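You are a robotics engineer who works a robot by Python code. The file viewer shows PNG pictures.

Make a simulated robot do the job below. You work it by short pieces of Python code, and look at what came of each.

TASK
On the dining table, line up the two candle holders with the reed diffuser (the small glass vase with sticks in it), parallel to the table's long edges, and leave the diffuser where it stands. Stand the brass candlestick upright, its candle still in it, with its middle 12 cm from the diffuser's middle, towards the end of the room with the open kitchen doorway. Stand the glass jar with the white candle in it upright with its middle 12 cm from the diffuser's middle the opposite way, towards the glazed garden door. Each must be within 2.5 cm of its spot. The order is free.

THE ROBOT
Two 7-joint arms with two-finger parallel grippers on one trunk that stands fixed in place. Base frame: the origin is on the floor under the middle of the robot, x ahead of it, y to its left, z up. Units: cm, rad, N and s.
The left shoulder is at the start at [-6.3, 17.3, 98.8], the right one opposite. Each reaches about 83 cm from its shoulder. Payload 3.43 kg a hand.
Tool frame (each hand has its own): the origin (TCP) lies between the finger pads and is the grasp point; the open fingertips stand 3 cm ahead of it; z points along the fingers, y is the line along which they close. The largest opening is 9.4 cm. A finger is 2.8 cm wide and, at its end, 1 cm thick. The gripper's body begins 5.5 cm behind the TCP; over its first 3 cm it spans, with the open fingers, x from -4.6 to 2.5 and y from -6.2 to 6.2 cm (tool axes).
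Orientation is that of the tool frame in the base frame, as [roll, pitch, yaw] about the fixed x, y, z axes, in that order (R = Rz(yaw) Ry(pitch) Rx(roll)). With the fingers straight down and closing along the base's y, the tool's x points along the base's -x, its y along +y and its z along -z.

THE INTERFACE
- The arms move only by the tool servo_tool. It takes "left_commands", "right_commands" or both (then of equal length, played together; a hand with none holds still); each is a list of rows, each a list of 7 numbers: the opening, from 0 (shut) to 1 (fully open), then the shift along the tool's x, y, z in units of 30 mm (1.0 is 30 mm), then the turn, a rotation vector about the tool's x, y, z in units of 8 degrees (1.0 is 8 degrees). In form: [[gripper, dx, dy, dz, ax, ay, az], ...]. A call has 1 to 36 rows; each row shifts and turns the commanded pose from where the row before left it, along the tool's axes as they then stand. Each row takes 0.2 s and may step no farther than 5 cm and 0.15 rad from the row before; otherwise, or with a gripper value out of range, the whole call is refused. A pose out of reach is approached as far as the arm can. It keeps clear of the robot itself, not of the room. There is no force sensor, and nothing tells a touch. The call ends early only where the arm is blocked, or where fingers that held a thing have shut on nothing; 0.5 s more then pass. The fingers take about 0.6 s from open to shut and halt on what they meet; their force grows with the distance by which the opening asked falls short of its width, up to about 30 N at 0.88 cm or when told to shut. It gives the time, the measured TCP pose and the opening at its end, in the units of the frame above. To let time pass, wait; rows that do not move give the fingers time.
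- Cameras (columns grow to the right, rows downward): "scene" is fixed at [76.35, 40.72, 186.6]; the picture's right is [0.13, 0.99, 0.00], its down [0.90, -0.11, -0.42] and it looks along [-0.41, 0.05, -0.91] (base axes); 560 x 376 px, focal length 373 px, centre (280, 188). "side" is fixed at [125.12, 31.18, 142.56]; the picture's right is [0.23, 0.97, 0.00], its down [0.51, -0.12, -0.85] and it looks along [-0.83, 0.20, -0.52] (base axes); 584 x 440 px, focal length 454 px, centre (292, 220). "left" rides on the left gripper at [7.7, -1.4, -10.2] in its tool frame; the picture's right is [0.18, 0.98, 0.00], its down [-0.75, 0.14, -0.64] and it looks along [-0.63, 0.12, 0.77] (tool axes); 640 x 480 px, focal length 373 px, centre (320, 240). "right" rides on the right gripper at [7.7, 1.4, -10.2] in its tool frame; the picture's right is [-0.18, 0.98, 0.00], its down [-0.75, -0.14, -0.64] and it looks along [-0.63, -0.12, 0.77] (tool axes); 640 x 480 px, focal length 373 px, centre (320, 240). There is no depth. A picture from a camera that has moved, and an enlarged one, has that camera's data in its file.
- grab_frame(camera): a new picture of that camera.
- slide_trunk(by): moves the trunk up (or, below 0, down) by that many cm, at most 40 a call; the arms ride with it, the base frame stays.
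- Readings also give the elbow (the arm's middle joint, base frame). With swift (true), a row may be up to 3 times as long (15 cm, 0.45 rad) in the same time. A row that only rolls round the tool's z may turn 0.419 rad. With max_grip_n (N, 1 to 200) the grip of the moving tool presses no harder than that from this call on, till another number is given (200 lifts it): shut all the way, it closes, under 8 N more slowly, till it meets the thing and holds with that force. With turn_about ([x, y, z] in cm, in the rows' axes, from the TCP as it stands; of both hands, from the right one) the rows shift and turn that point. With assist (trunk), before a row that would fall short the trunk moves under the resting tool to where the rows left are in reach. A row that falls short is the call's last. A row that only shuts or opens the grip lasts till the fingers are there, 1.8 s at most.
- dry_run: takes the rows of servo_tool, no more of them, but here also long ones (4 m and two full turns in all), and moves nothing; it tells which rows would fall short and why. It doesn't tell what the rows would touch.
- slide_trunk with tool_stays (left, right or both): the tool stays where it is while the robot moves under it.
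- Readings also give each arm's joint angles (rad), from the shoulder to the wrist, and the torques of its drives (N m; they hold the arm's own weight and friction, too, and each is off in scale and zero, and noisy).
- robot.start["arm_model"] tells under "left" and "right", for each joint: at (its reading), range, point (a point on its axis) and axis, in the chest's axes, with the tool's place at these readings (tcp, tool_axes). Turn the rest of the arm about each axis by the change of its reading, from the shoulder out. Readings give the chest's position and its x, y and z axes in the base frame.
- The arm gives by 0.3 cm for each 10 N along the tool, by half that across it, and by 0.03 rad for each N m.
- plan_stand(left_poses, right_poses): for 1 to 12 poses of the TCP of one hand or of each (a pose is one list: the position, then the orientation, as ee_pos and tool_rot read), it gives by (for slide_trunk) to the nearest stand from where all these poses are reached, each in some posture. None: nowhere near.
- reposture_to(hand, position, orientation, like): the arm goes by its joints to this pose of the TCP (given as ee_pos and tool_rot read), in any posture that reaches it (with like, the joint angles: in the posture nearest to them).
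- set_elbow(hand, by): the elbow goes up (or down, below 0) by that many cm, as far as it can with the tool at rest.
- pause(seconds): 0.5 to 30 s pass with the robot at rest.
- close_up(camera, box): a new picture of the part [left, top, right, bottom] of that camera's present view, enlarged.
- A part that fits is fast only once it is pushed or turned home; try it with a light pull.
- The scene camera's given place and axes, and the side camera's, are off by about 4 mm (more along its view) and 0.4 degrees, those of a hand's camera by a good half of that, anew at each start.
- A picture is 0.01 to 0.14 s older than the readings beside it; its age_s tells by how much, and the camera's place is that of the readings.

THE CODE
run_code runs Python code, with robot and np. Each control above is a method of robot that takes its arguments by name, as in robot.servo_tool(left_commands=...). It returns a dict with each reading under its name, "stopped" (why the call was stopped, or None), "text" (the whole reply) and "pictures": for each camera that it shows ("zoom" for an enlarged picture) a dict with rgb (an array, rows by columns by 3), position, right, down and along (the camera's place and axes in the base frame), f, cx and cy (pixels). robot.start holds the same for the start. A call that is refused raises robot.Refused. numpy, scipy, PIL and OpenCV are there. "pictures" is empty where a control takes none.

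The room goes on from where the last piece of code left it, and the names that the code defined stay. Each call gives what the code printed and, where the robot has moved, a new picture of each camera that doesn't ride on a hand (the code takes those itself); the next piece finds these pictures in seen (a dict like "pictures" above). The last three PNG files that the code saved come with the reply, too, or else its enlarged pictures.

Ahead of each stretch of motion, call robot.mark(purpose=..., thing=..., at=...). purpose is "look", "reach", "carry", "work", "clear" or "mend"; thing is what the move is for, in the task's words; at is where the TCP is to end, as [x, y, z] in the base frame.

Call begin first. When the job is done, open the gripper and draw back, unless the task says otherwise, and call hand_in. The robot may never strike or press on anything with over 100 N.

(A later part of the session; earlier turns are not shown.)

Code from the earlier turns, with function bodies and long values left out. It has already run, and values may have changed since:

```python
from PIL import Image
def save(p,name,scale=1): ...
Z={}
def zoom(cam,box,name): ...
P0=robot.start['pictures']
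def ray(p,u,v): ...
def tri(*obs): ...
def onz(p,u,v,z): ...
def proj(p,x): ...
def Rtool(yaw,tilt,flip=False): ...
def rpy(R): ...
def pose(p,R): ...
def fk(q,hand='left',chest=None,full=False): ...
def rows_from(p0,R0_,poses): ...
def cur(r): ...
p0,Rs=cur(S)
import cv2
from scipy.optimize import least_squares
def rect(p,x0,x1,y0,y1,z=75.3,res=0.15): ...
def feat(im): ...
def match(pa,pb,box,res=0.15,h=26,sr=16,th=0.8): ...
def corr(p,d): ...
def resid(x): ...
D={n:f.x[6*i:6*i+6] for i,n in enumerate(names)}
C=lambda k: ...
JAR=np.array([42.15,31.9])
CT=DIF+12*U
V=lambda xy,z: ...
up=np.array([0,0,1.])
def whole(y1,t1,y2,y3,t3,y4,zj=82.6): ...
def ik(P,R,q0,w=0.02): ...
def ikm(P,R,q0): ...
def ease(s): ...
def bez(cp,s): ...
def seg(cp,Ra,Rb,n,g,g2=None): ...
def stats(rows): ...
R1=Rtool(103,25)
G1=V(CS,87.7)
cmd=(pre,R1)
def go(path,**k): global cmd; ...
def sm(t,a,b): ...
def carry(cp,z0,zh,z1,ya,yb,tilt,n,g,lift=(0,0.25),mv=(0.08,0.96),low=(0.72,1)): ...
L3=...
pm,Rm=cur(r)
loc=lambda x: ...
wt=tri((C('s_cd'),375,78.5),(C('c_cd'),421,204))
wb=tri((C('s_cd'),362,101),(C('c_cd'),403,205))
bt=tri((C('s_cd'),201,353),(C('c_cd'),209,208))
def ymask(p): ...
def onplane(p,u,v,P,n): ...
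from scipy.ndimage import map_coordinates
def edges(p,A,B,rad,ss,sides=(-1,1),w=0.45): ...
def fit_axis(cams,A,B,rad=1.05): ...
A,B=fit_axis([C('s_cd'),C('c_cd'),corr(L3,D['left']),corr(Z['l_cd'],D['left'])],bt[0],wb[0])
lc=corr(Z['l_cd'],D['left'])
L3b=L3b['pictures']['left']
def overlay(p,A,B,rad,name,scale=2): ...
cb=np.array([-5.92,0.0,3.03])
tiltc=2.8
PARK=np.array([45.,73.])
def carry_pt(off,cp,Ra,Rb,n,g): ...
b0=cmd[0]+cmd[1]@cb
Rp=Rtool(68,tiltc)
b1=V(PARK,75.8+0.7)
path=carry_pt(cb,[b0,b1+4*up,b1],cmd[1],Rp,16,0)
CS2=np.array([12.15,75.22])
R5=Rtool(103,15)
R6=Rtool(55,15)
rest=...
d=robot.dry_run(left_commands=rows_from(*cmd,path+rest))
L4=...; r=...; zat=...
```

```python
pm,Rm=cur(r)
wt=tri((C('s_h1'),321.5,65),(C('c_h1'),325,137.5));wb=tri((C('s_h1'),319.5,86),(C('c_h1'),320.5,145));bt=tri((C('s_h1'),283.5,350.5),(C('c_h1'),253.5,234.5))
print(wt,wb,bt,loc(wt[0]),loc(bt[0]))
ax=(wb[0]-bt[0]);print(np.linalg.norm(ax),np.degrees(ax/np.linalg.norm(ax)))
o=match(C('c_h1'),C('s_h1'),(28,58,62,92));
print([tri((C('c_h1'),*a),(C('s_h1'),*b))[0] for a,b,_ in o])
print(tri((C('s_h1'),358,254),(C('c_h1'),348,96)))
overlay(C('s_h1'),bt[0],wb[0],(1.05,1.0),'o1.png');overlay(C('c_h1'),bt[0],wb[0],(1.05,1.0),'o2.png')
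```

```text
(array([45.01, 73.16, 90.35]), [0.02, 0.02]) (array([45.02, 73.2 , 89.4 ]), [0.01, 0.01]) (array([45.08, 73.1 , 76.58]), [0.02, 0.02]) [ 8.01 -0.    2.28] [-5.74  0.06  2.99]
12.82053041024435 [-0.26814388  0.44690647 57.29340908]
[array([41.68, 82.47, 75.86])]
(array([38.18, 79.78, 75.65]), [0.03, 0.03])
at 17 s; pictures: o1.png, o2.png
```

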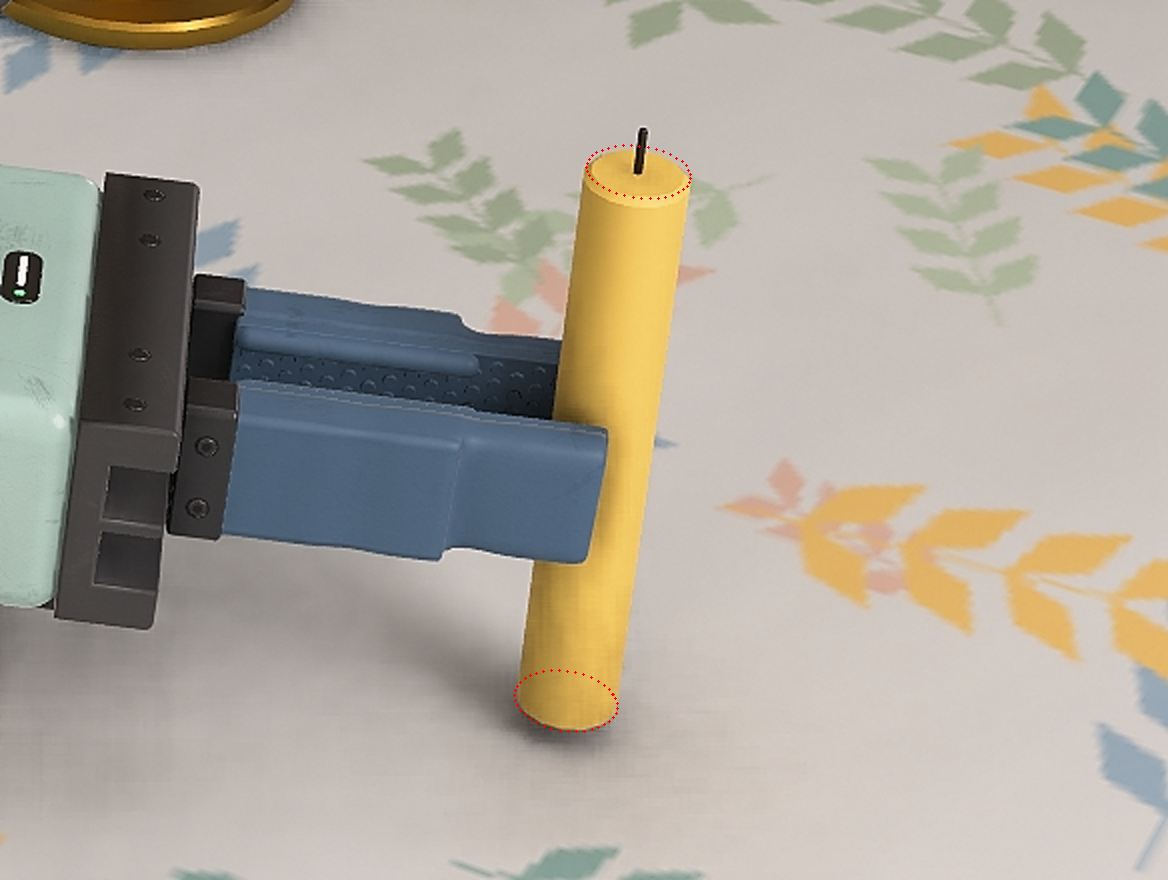

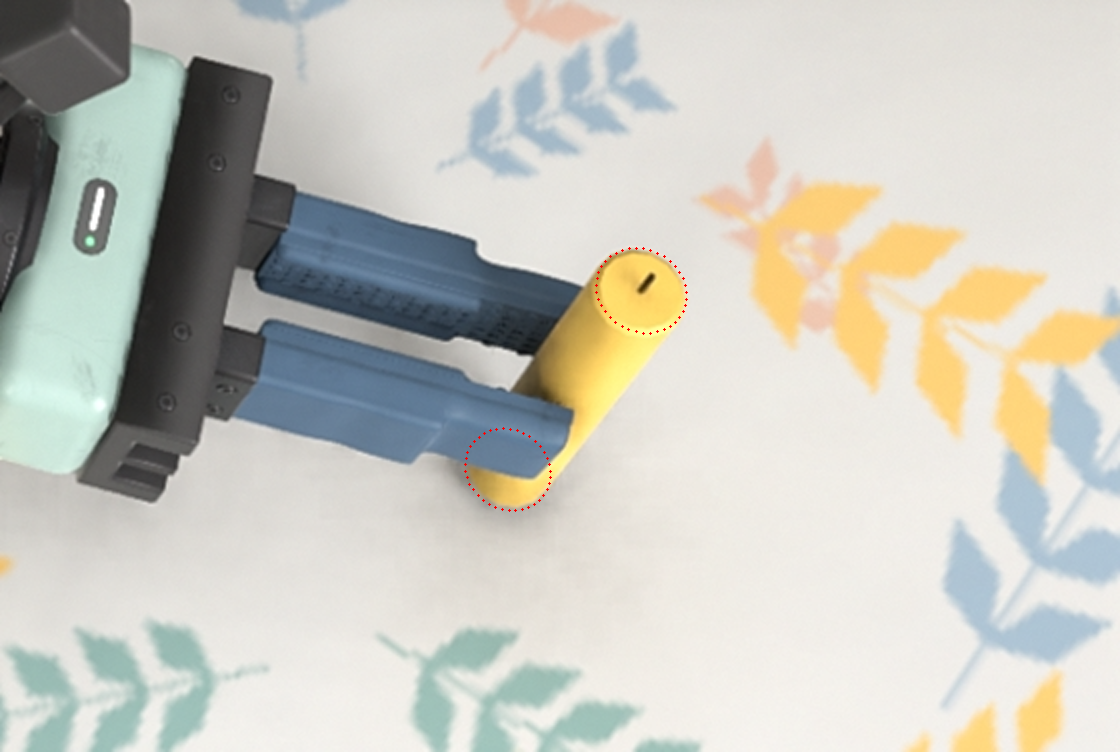

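```python
Pk=cmd[0]-0.7*up
r=go(seg([cmd[0],Pk],Rp,Rp,3,0))
L5=robot.grab_frame(camera='left')['pictures']['left']
Image.fromarray((np.clip((ymask(L5)-ymask(L4))*2+.5,0,1)*255).astype(np.uint8)).save('diff.png')
zat('side',V(PARK,83),38,'s_h2');zat('scene',V(PARK,83),30,'c_h2');
```

```text
(3, np.float64(0.35), np.float64(0.0))
stopped None | t 18.4 | pos [43.94, 70.57, 81.9] cmd [43.97 70.46 81.86] | rot [3.11, -1.523, 1.216] [ 3.142 -1.522  1.187] | w 1.95 
q [0.565, 1.009, -0.218, 1.075, -2.475, 0.901, -0.417] tq [-4.24, -21.9, 0.24, -3.22, -0.45, 1.0, -0.09] elbow [18.72, 37.17, 102.61] chest [-9.3, -0.07, 99.19]
s_h2 5.78 times; it has an f, cx and cy of its own (440, 584, 3) 2624.4 -237.1 87.0
c_h2 6.22 times; it has an f, cx and cy of its own (376, 560, 3) 2319.0 -298.7 -48.4
at 18 s; pictures: scene, side, diff.png, s_h2.png, c_h2.png
```

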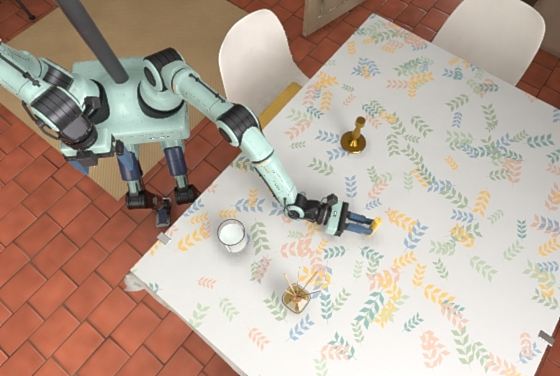

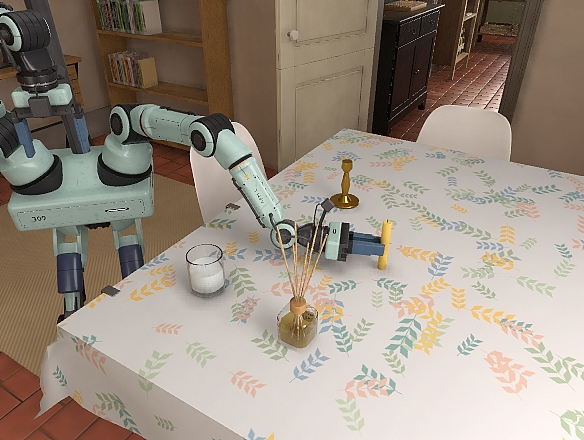

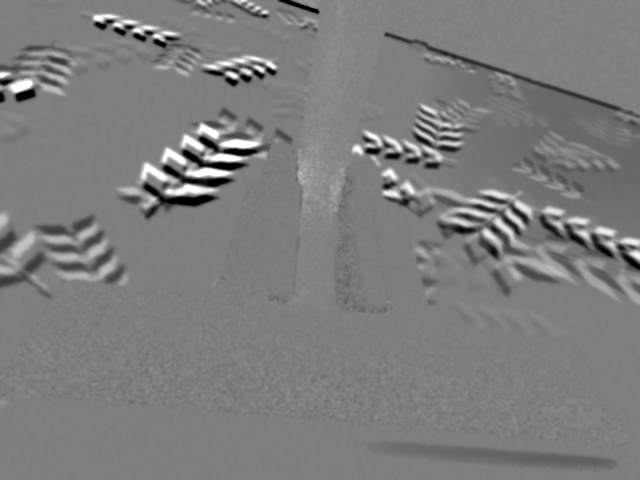

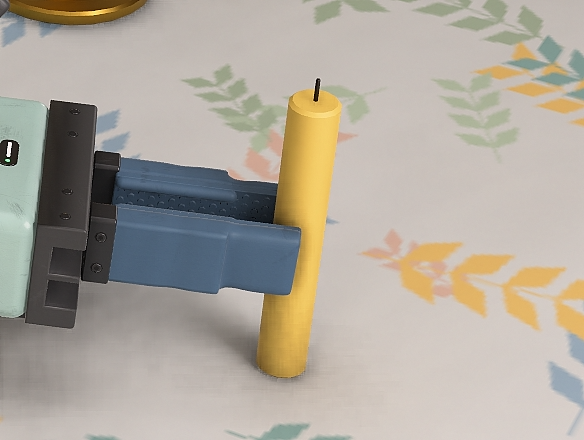

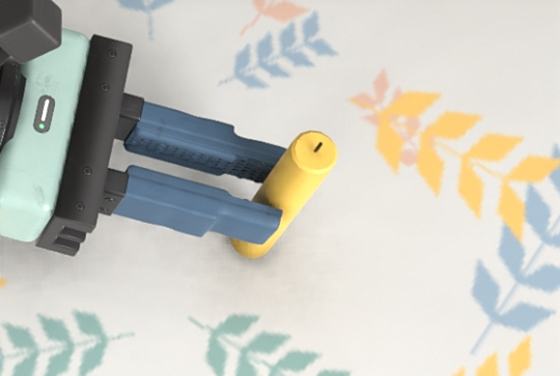

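```python
r=go([(Pk,Rp,0.25),(Pk,Rp,0.33),(Pk,Rp,0.45)])
zat('side',V(PARK,83),38,'s_h3');zat('scene',V(PARK,83),30,'c_h3');
L6=robot.grab_frame(camera='left')['pictures']['left'];save(L6,'L6.png')
```

```text
(3, np.float64(0.0), np.float64(0.0))
stopped None | t 19.5 | pos [44.08, 70.5, 81.79] cmd [43.97 70.46 81.86] | rot [3.122, -1.523, 1.2] [ 3.142 -1.522  1.187] | w 4.26 
q [0.565, 1.012, -0.218, 1.073, -2.475, 0.902, -0.417] tq [-3.94, -22.92, 0.44, -3.59, -0.63, 1.14, -0.1] elbow [18.88, 37.65, 102.65] chest [-9.3, -0.07, 99.18]
s_h3 5.78 times; it has an f, cx and cy of its own (440, 584, 3) 2624.4 -237.1 87.0
c_h3 6.22 times; it has an f, cx and cy of its own (376, 560, 3) 2319.0 -298.7 -48.4
at 20 s; pictures: scene, side, s_h3.png, c_h3.png, L6.png
```

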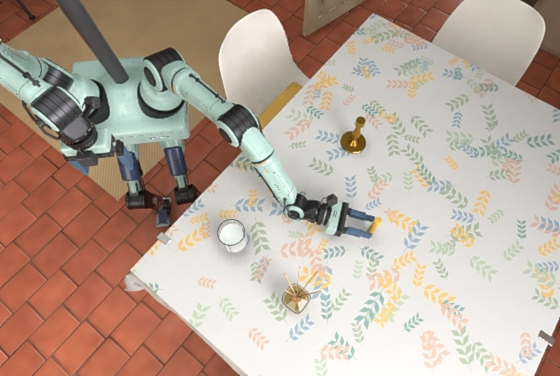

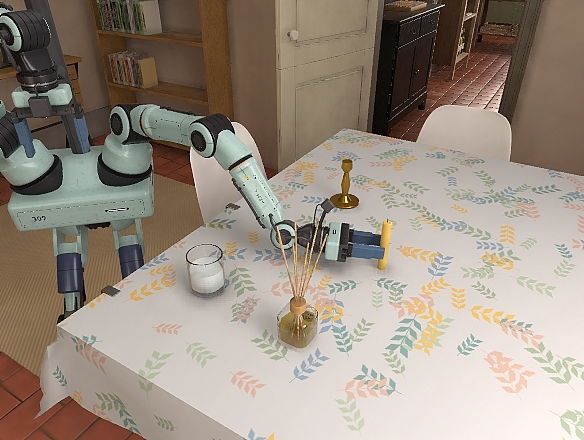

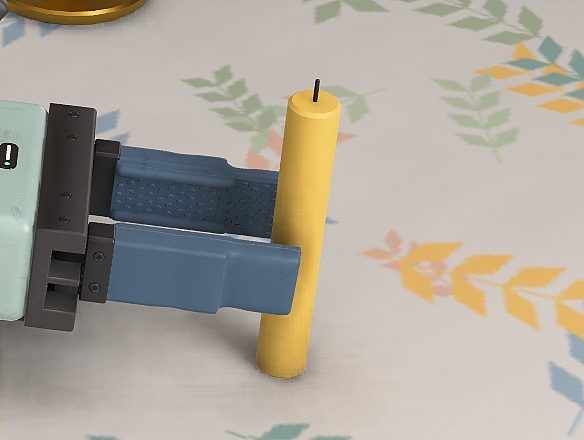

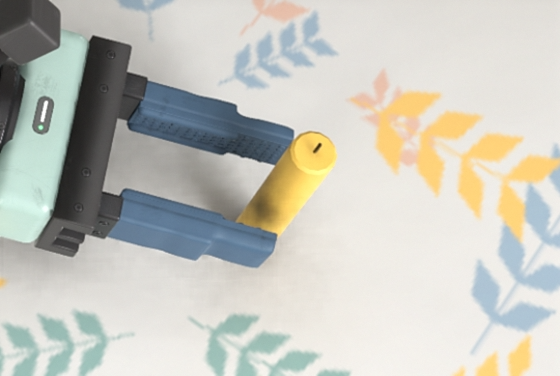

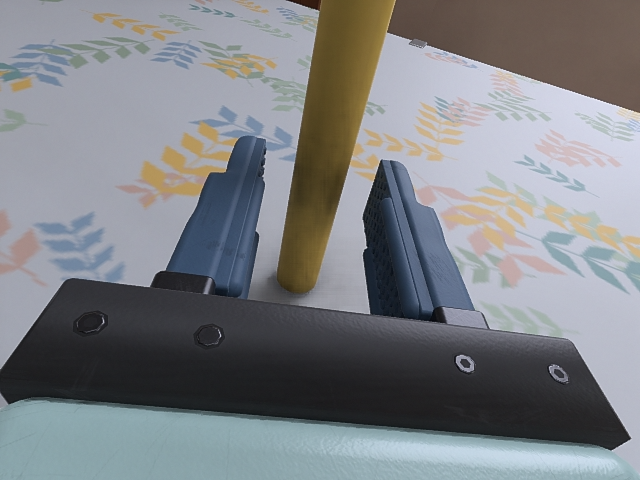

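```python
R5=Rtool(100,12);G2=V(CS2,84.8);pre2=G2-7*R5[:,2]
path=seg([Pk,Pk-9*Rp[:,2]+3*up,pre2-6*R5[:,2],pre2],Rp,R5,17,0.45,0.7)
CD=np.array([45.05,73.05])
def clear2(path,xy,rad):
    m=99
    for p,R,g in path:
        for s in(-1,1):
            for z in np.linspace(-5,3,9):
                for y in (g*4.7,g*4.7+1.2):
                    m=min(m,np.linalg.norm((p+R@np.array([0,s*y,z]))[:2]-xy)-rad)
    return round(m,2)
print([clear2([q],CD,1.05) for q in path[:8]],clear2(path,CS2,1.7))
R6=Rtool(55,12)
rest=[(G2,R5,0),(G2+2*up,R5,0),(V(CT,86.8),R6,0),(V(CT,84.8),R6,0),(V(CT,84.8)-7*R6[:,2],R6,0)]
d=robot.dry_run(left_commands=rows_from(*cmd,path+rest));print(d['text'])
if 'every row' in d['text'] and clear2(path,CD,1.05)>0.8:
    robot.mark(purpose='mend',thing='brass candlestick',at=[float(x) for x in G2])
    r=go(path)
    L7=robot.grab_frame(camera='left')['pictures']['left']
    overlay(corr(L7,D['left']),V(CS2,76.5),V(CS2,89.23),(4.3,1.5),'o1.png')
```

```text
[np.float64(1.03), np.float64(1.05), np.float64(1.35), np.float64(2.22), np.float64(3.71), np.float64(5.66), np.float64(8.42), np.float64(11.72)] 3.41
every row is in reach
(17, np.float64(3.95), np.float64(0.054))
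stopped None | t 23.2 | pos [13.51, 68.45, 86.28] cmd [13.34 68.48 86.26] | rot [-3.14, -1.362, 1.74] [ 3.142 -1.361  1.745] | w 6.52 
q [0.677, 0.483, -0.286, 1.984, -2.244, 1.121, -0.223] tq [-0.7, -16.4, -0.02, -2.43, -0.41, 1.13, -0.09] elbow [9.89, 37.87, 117.52] chest [-9.3, -0.07, 99.19]
at 23 s; pictures: scene, side, o1.png
```

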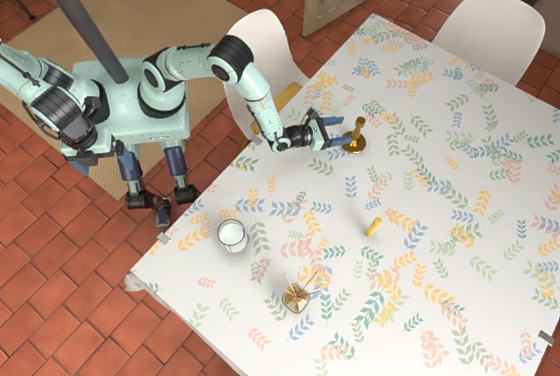

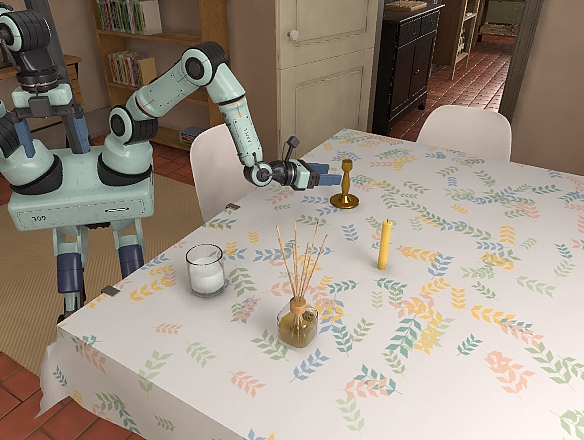

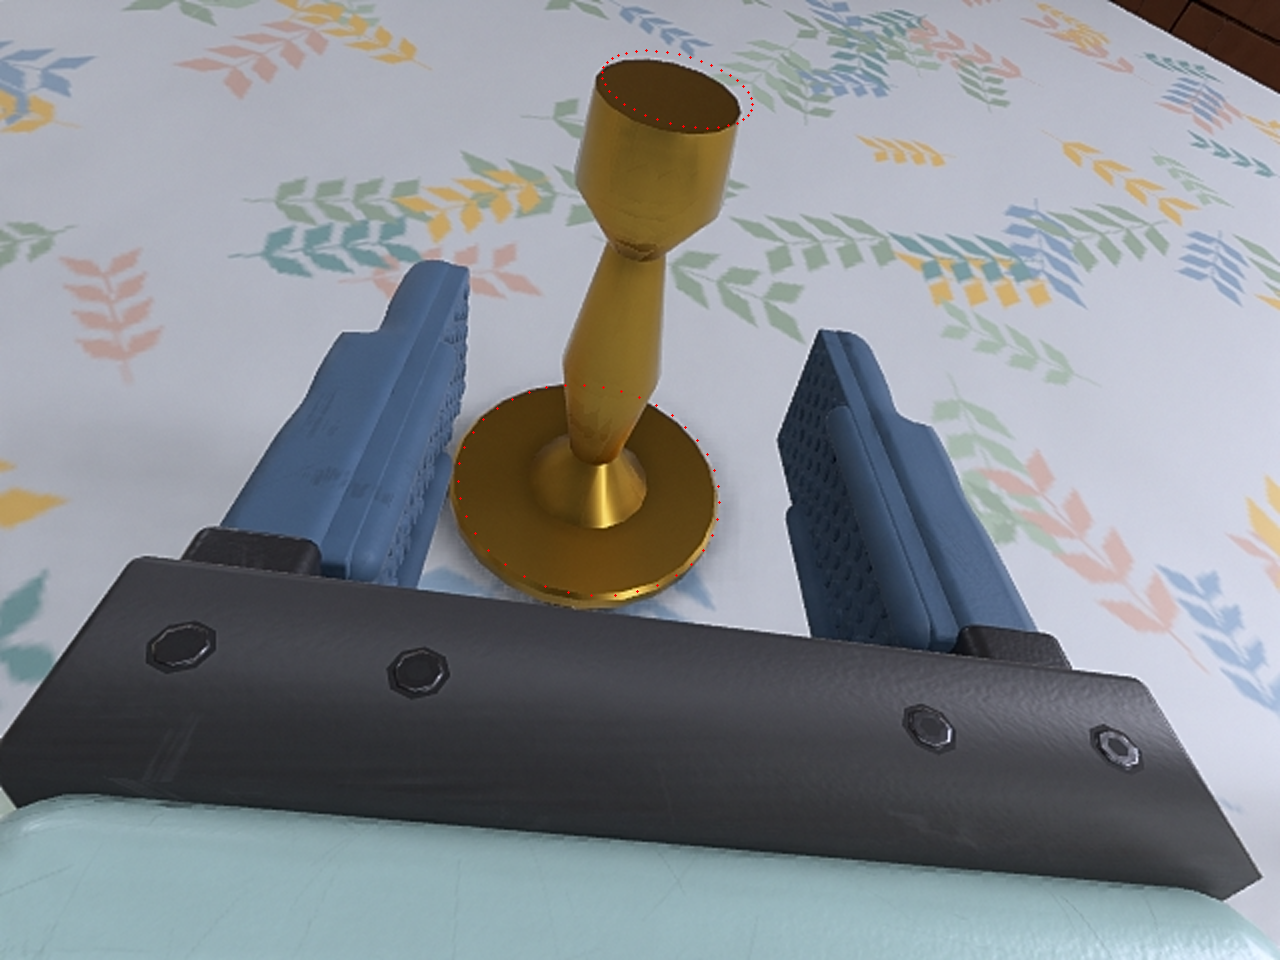

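```python
G2=G2-0.12*R5[:,1]
r=go(seg([pre2,G2],R5,R5,6,0.7,0.55)+[(G2,R5,0)],max_grip_n=200)
L8=robot.grab_frame(camera='left')['pictures']['left'];save(L8,'L8.png')
zat('side',V(CS2,83),38,'s_g2');zat('scene',V(CS2,83),30,'c_g2');
```

```text
(7, np.float64(1.75), np.float64(0.0))
stopped None | t 25.9 | pos [11.97, 75.31, 84.76] cmd [12.03 75.2  84.8 ] | rot [3.141, -1.363, 1.745] [ 3.142 -1.361  1.745] | w 2.77 
q [0.784, 0.595, -0.326, 1.759, -2.3, 0.963, -0.223] tq [-0.46, -19.17, -0.8, -2.52, -0.27, 1.2, -0.13] elbow [10.17, 40.24, 114.51] chest [-9.29, -0.07, 99.19]
s_g2 5.78 times; it has an f, cx and cy of its own (440, 584, 3) 2624.4 -17.3 451.3
c_g2 6.27 times; it has an f, cx and cy of its own (376, 560, 3) 2335.6 -199.4 545.2
at 26 s; pictures: scene, side, L8.png, s_g2.png, c_g2.png
```

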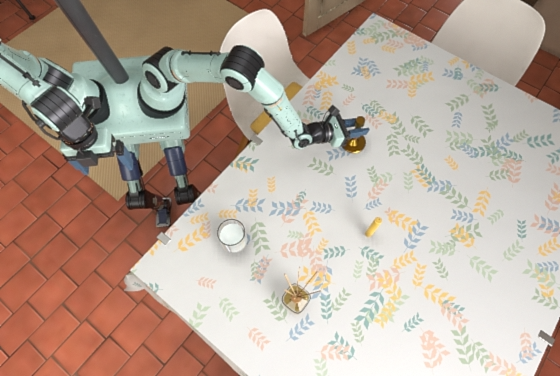

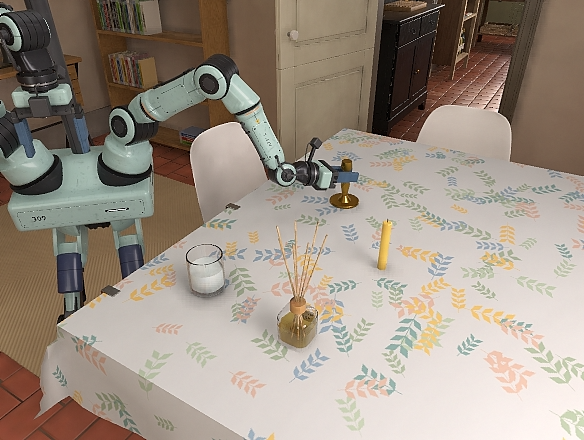

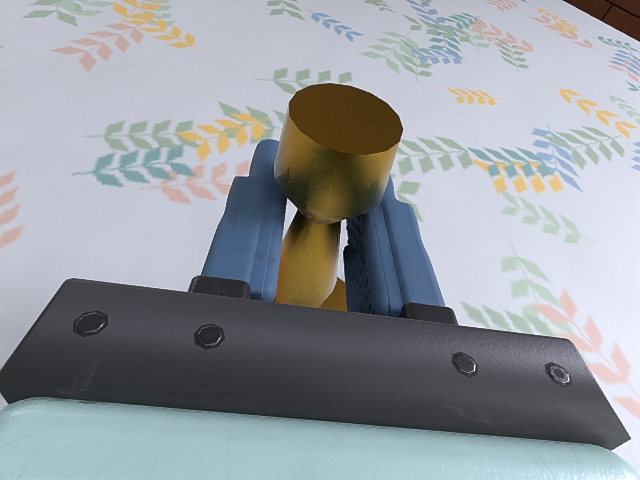

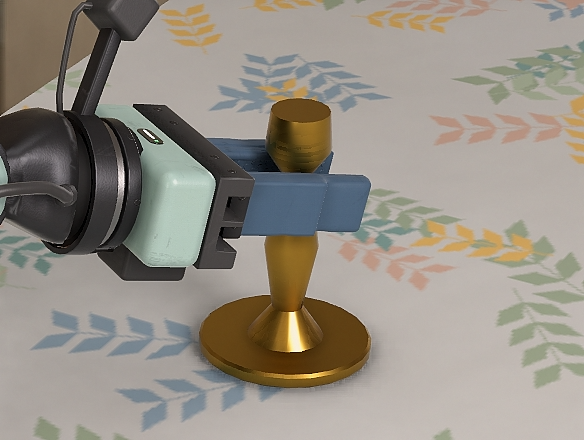

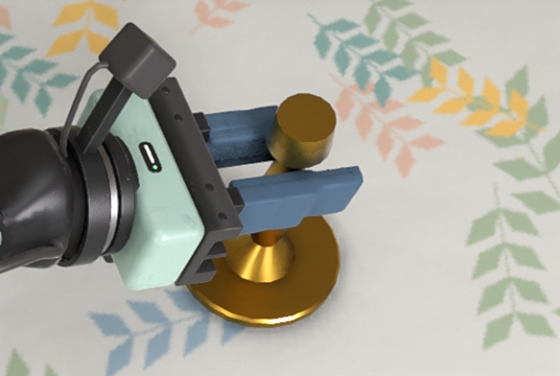

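```python
robot.mark(purpose='carry',thing='brass candlestick',at=[float(x) for x in V(CT,84.8)])
r=go(seg([G2,G2+1.5*up],R5,R5,4,0))
L9=robot.grab_frame(camera='left')['pictures']['left'];save(L9,'L9.png')
zat('side',V(CS2,83),38,'s_g3');zat('scene',V(CS2,83),30,'c_g3');
```

```text
(4, np.float64(0.53), np.float64(0.0))
stopped None | t 27.1 | pos [12.17, 75.31, 86.24] cmd [12.03 75.2  86.3 ] | rot [-3.138, -1.363, 1.741] [ 3.142 -1.361  1.745] | w 2.77 
q [0.773, 0.557, -0.332, 1.77, -2.29, 0.948, -0.253] tq [-1.12, -21.52, -1.3, -3.52, -0.53, 1.84, -0.12] elbow [9.94, 39.95, 115.3] chest [-9.29, -0.05, 99.19]
s_g3 5.78 times; it has an f, cx and cy of its own (440, 584, 3) 2624.4 -17.3 451.3
c_g3 6.27 times; it has an f, cx and cy of its own (376, 560, 3) 2335.6 -199.4 545.2
at 27 s; pictures: scene, side, L9.png, s_g3.png, c_g3.png
```

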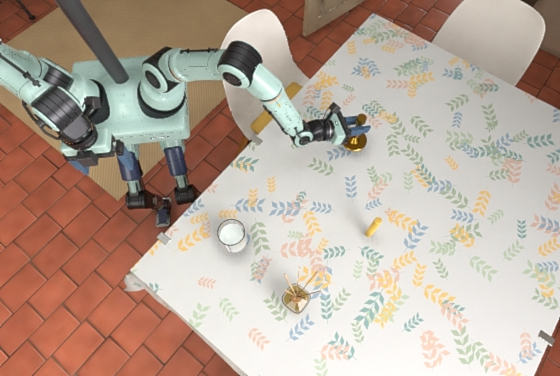

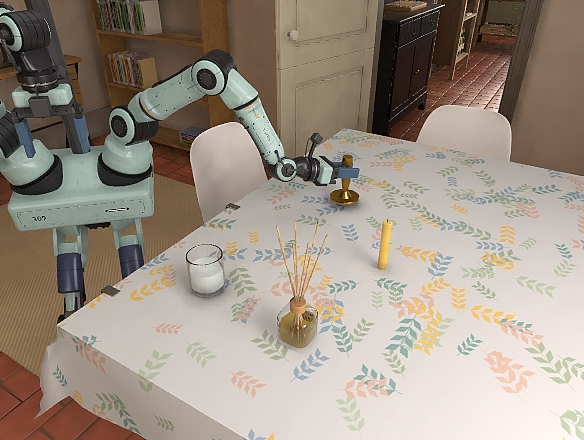

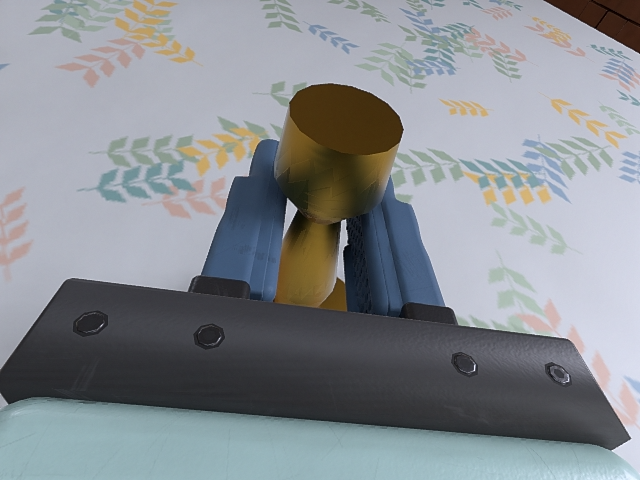

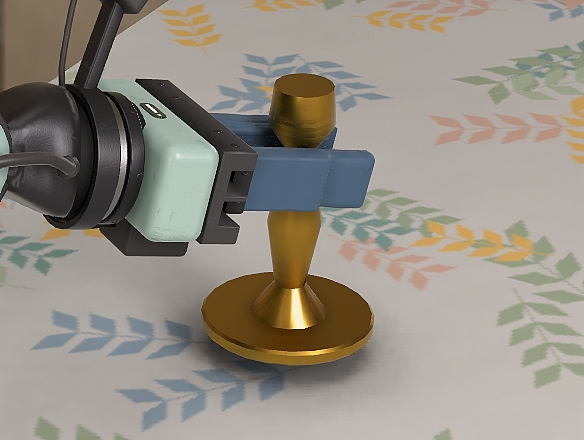

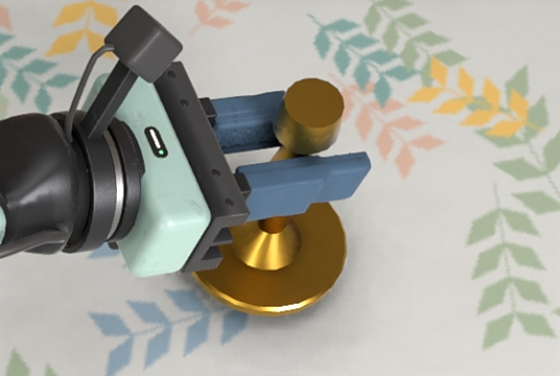

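```python
R6=Rtool(43,12)
path=carry([G2[:2],CT],86.3,86.5,84.8,100,43,12,26,0,lift=(0,0.2),mv=(0,0.88),low=(0.76,1))
R7=Rtool(62,15);R8=Rtool(45,15)
rest=[(V(CT,84.8)-7*R6[:,2],R6,0),(V(CD,82.5)-7*R7[:,2],R7,0),(V(CD,82.5),R7,0),(V(CD,97),R7,0),(V(CT,97),R8,0),(V(CT,96)-7*R8[:,2],R8,0)]
d=robot.dry_run(left_commands=rows_from(*cmd,path[1::2]+rest+whole(103,25,50,42,20,30)[6:]));print(d['text'])
print(clear2(path,CD,1.05),min(np.linalg.norm(p[:2]-CD) for p,_,_ in path))
if 'every row' in d['text']:
    r=go(path)
    L10=robot.grab_frame(camera='left')['pictures']['left'];save(L10,'L10.png')
    zat('side',V(CT,82),48,'s_p2');zat('scene',V(CT,83),34,'c_p2');
```

```text
every row is in reach
7.74 11.7245539494361
(26, np.float64(3.12), np.float64(0.068))
stopped None | t 32.5 | pos [53.53, 56.42, 84.86] cmd [53.48 56.34 84.8 ] | rot [-3.132, -1.359, 0.742] [ 3.142 -1.361  0.75 ] | w 2.77 
q [0.417, 0.805, -0.126, 1.356, -2.787, 0.738, -0.363] tq [-5.15, -23.28, 1.75, -4.84, -0.54, 1.7, -0.19] elbow [19.0, 34.7, 109.98] chest [-9.28, -0.05, 99.2]
s_p2 4.56 times; it has an f, cx and cy of its own (440, 584, 3) 2070.8 136.9 -49.2
c_p2 5.53 times; it has an f, cx and cy of its own (376, 560, 3) 2060.8 50.5 -221.2
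at 33 s; pictures: scene, side, L10.png, s_p2.png, c_p2.png
```

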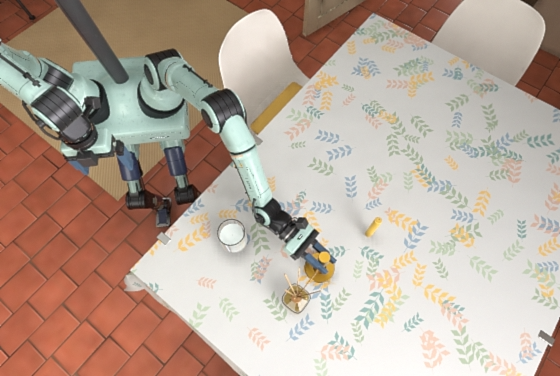

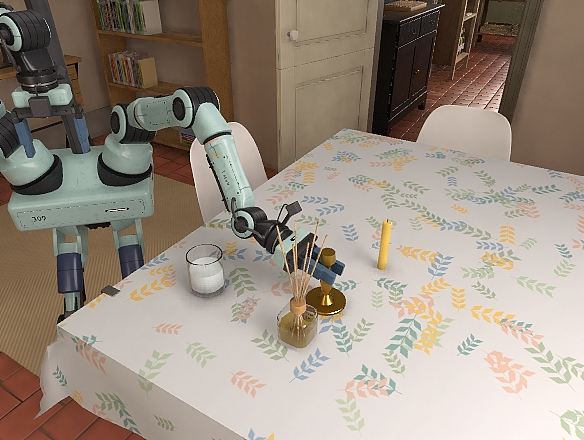

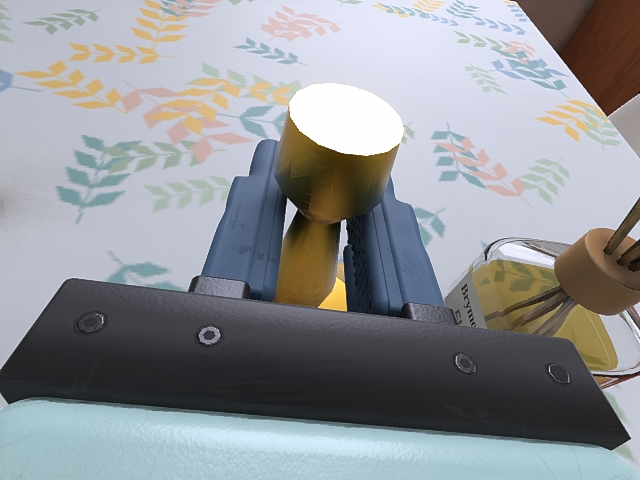

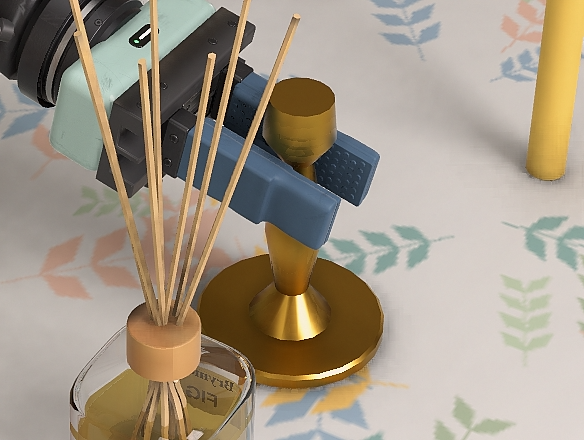

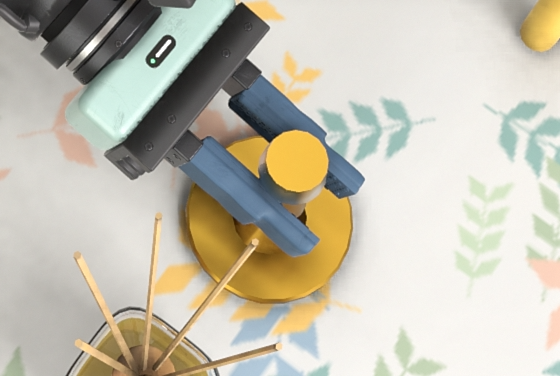

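```python
x=tri((C('s_p2'),303,96),(C('c_p2'),297,161));print(x,x[0][:2]-CT)
T1=V(CT,84.68)
CD=tri((C('s_h3'),316,101),(C('c_h3'),315,151))[0];print('candle top',CD);CDtop=CD[2];CD=CD[:2]
R7=Rtool(60,15);G3=V(CD,81.8);pre3=G3-6.5*R7[:,2]
rel=[(T1,R6,0),(T1,R6,0.36),(T1,R6,0.6)]
path=seg([T1,T1-13*R6[:,2],pre3-5*R7[:,2],pre3],R6,R7,15,0.6)
print([float(clear2([q],CT,1.7)) for q in path],[float(clear2([q],CD,1.05)) for q in path])
print('wrist-jar',[round(float(np.hypot(max(0,np.linalg.norm((p-20.5*R[:,2])[:2]-JAR)-4),(p-20.5*R[:,2])[2]-84.8)),1) for p,R,_ in path])
R8=Rtool(50,15)
rest=[(G3,R7,0),(V(CD,97),R7,0),(V(CT,97),R8,0),(V(CT,95.3),R8,0),(V(CT,95.3)-7*R8[:,2],R8,0)]
d=robot.dry_run(left_commands=rows_from(*cmd,rel+path+rest+whole(103,25,50,42,20,30)[6:]));print(d['text'])
```

```text
(array([53.61, 56.31, 89.35]), [0.04, 0.04]) [ 0.12528137 -0.02528137]
candle top [45.06 73.11 88.75]
[1.14, 1.05, 0.66, 0.63, 1.31, 1.93, 2.85, 4.38, 6.24, 7.98, 9.13, 9.72, 9.94, 9.97, 9.96] [13.2, 13.37, 13.59, 13.67, 13.39, 12.6, 11.3, 9.68, 8.03, 6.53, 5.24, 4.36, 3.79, 3.46, 3.35]
wrist-jar [8.2, 7.9, 7.8, 8.2, 9.0, 10.1, 11.5, 12.9, 14.4, 15.6, 16.6, 17.2, 17.5, 17.6, 17.7]
every row is in reach
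at 33 s; pictures: scene, side
```

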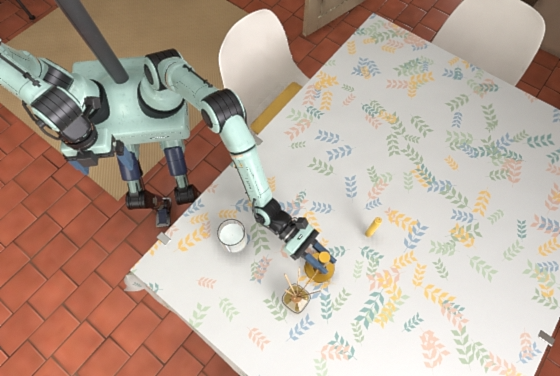

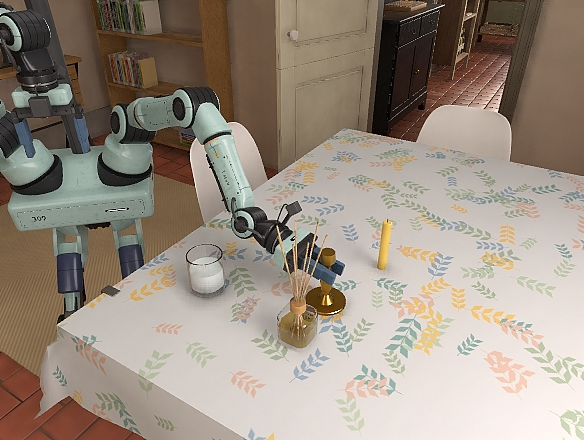

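```python
rel=[(T1,R6,0),(T1,R6,0.36),(T1,R6,0.68)]
path=seg([T1,T1-7*R6[:,2],T1-12*R6[:,2],pre3-4*R7[:,2],pre3],R6,R7,15,0.68)
print(clear2(path,CT,1.7),clear2(path,CD,1.05))
d=robot.dry_run(left_commands=rows_from(*cmd,rel+path+rest));print(d['text'])
if 'every row' in d['text'] and clear2(path,CT,1.7)>1:
    robot.mark(purpose='clear',thing='brass candlestick',at=[float(x) for x in T1])
    r=go(rel)
    robot.mark(purpose='mend',thing='candle of the brass candlestick',at=[float(x) for x in G3])
    r=go(path)
    L11=robot.grab_frame(camera='left')['pictures']['left']
    overlay(corr(L11,D['left']),V(CD,75.9),V(CD,CDtop),(1.05,1.0),'o1.png')
    zat('side',V(CT,83),42,'s_p3');zat('scene',V(CT,83),30,'c_p3');
```

```text
1.27 3.6
every row is in reach
(3, np.float64(0.12), np.float64(0.0))
stopped None | t 34.0 | pos [53.7, 56.54, 84.62] cmd [53.48 56.34 84.68] | rot [-3.133, -1.361, 0.743] [ 3.142 -1.361  0.75 ] | w 6.36 
q [0.417, 0.812, -0.126, 1.353, -2.787, 0.742, -0.361] tq [-4.67, -21.68, 1.85, -3.58, -0.47, 1.18, -0.08] elbow [18.79, 34.28, 109.79] chest [-9.29, -0.07, 99.2]
(15, np.float64(3.01), np.float64(0.031))
stopped None | t 37.4 | pos [41.89, 67.82, 83.36] cmd [41.92 67.67 83.48] | rot [-3.137, -1.314, 1.041] [ 3.142 -1.309  1.047] | w 6.36 
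q [0.574, 0.752, -0.188, 1.421, -2.655, 0.74, -0.326] tq [-3.1, -20.79, 0.98, -3.77, -0.31, 1.3, -0.02] elbow [16.33, 37.73, 110.65] chest [-9.28, -0.07, 99.23]
s_p3 5.24 times; it has an f, cx and cy of its own (440, 584, 3) 2377.5 111.3 -73.3
c_p3 6.27 times; it has an f, cx and cy of its own (376, 560, 3) 2335.6 19.9 -275.7
at 37 s; pictures: scene, side, o1.png, s_p3.png, c_p3.png
```

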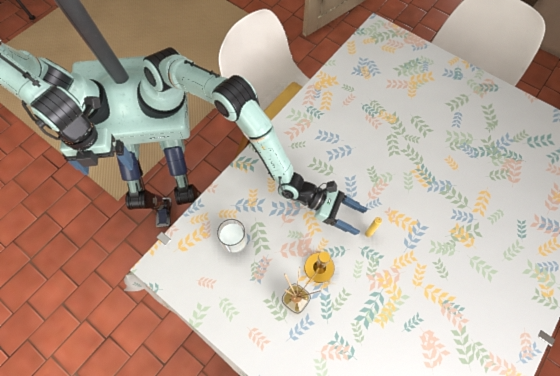

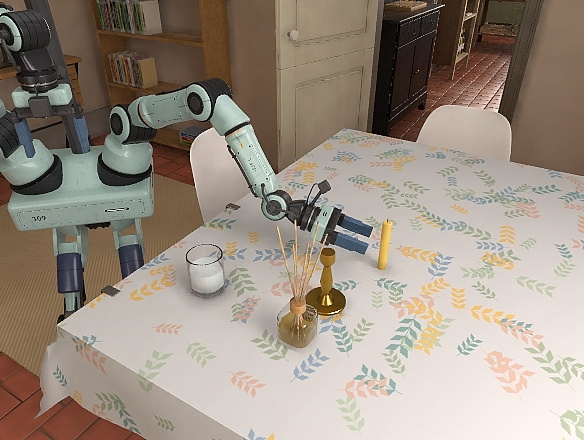

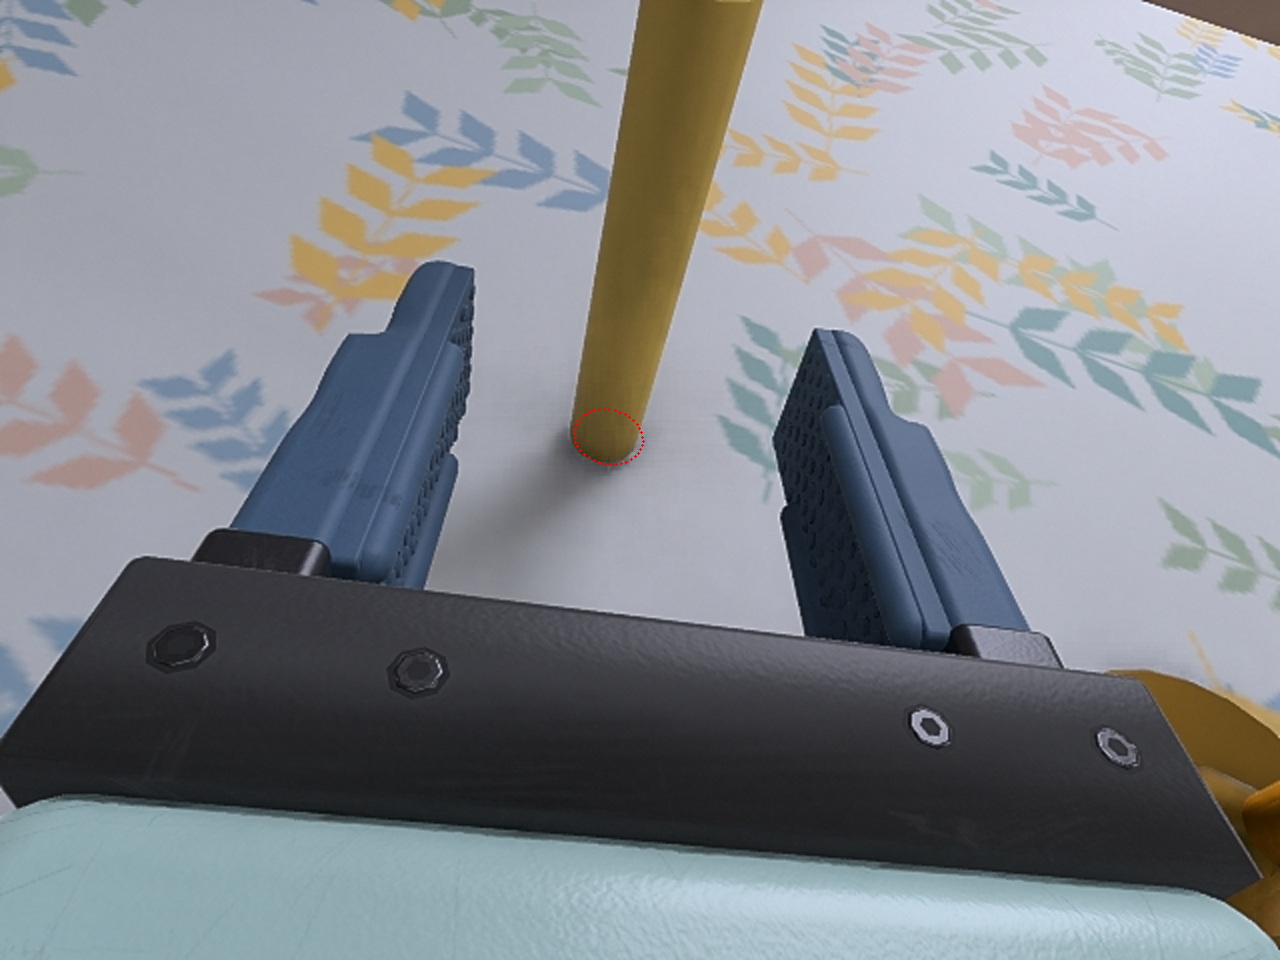

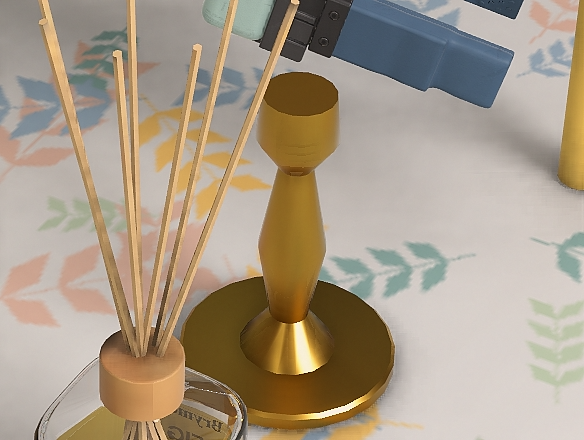

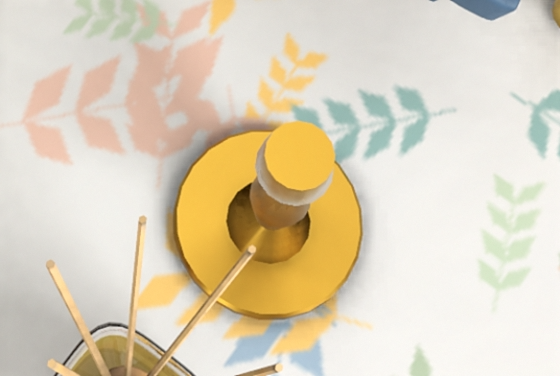

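```python
CUP=tri((C('s_p3'),301,93.5),(C('c_p3'),299,156));print('cup',CUP);CUP=CUP[0]
r=go(seg([pre3,G3],R7,R7,6,0.68,0.42)+[(G3,R7,0.28),(G3,R7,0)])
L12=robot.grab_frame(camera='left')['pictures']['left'];save(L12,'L12.png')
zat('side',V(PARK,83),38,'s_h4');zat('scene',V(PARK,83),30,'c_h4');
```

```text
cup (array([53.53, 56.31, 89.29]), [0.03, 0.03])
(8, np.float64(1.63), np.float64(0.0))
stopped None | t 39.6 | pos [45.05, 73.07, 81.74] cmd [45.06 73.11 81.8 ] | rot [-3.135, -1.312, 1.042] [ 3.142 -1.309  1.047] | w 2.39 
q [0.627, 0.96, -0.22, 0.993, -2.543, 0.524, -0.429] tq [-3.27, -23.31, 0.43, -4.27, -0.4, 1.13, -0.07] elbow [17.52, 38.6, 104.11] chest [-9.28, -0.07, 99.23]
s_h4 5.78 times; it has an f, cx and cy of its own (440, 584, 3) 2624.4 -237.1 87.0
c_h4 6.22 times; it has an f, cx and cy of its own (376, 560, 3) 2319.0 -298.7 -48.4
at 40 s; pictures: scene, side, L12.png, s_h4.png, c_h4.png
```

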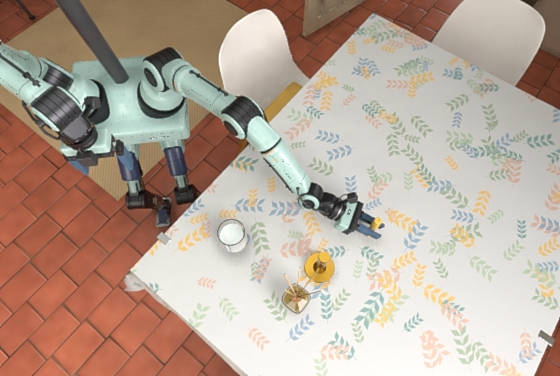

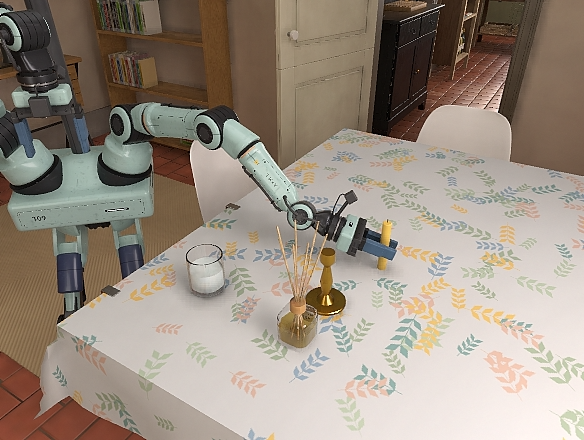

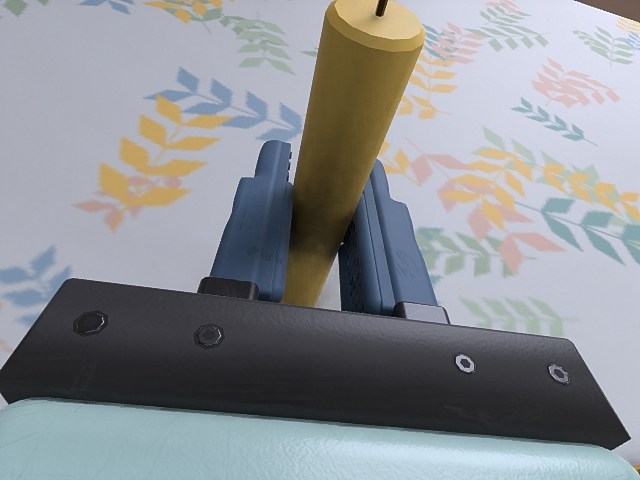

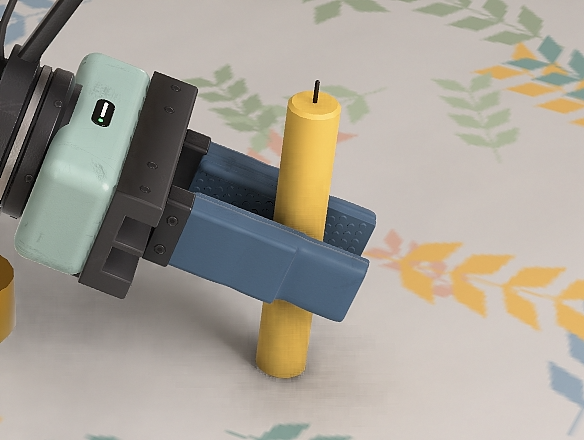

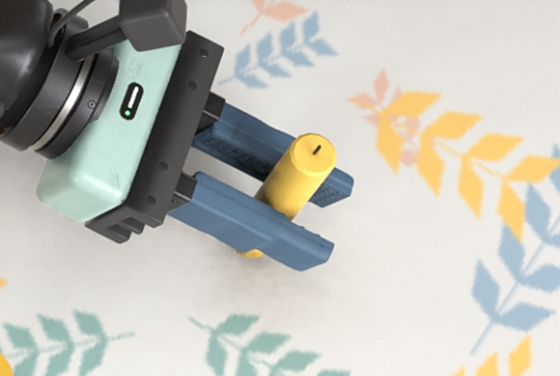

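```python
H=V(CUP[:2],96.1)
path=seg([G3,V(CD,98),V(CUP[:2],101),H],R7,R8,20,0)
print([(round(float(np.linalg.norm(p[:2]-CUP[:2])),1),round(float(p[2]-5.95),1)) for p,_,_ in path])
d=robot.dry_run(left_commands=rows_from(*cmd,path+rest[3:]+whole(103,25,50,42,20,30)[6:]));print(d['text'])
if 'every row' in d['text']:
    robot.mark(purpose='mend',thing='candle of the brass candlestick',at=[float(x) for x in V(CUP[:2],95.25)])
    r=go(path)
    L13=robot.grab_frame(camera='left')['pictures']['left'];save(L13,'L13.png')
    zat('side',V(CT,95),46,'s_k1');zat('scene',V(CT,95),30,'c_k1');
```

```text
[(18.8, 76.1), (18.8, 77.0), (18.7, 78.4), (18.3, 80.1), (17.7, 82.1), (16.7, 84.2), (15.4, 86.3), (13.6, 88.1), (11.6, 89.7), (9.4, 90.9), (7.2, 91.7), (5.2, 92.2), (3.4, 92.3), (2.1, 92.1), (1.1, 91.8), (0.5, 91.3), (0.2, 90.9), (0.0, 90.5), (0.0, 90.2), (0.0, 90.1)]
every row is in reach
(20, np.float64(2.57), np.float64(0.014))
stopped None | t 44.0 | pos [53.65, 56.36, 96.0] cmd [53.53 56.31 96.1 ] | rot [-3.14, -1.31, 0.877] [ 3.142 -1.309  0.873] | w 2.38 
q [0.211, 0.609, -0.286, 1.344, -2.292, 0.578, -0.74] tq [-4.87, -19.74, 1.0, -4.48, -0.69, 0.98, -0.07] elbow [17.37, 30.76, 116.66] chest [-9.28, -0.07, 99.23]
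s_k1 4.78 times; it has an f, cx and cy of its own (440, 584, 3) 2170.8 115.0 186.5
c_k1 6.22 times; it has an f, cx and cy of its own (376, 560, 3) 2319.0 -12.4 -204.0
at 44 s; pictures: scene, side, L13.png, s_k1.png, c_k1.png
```

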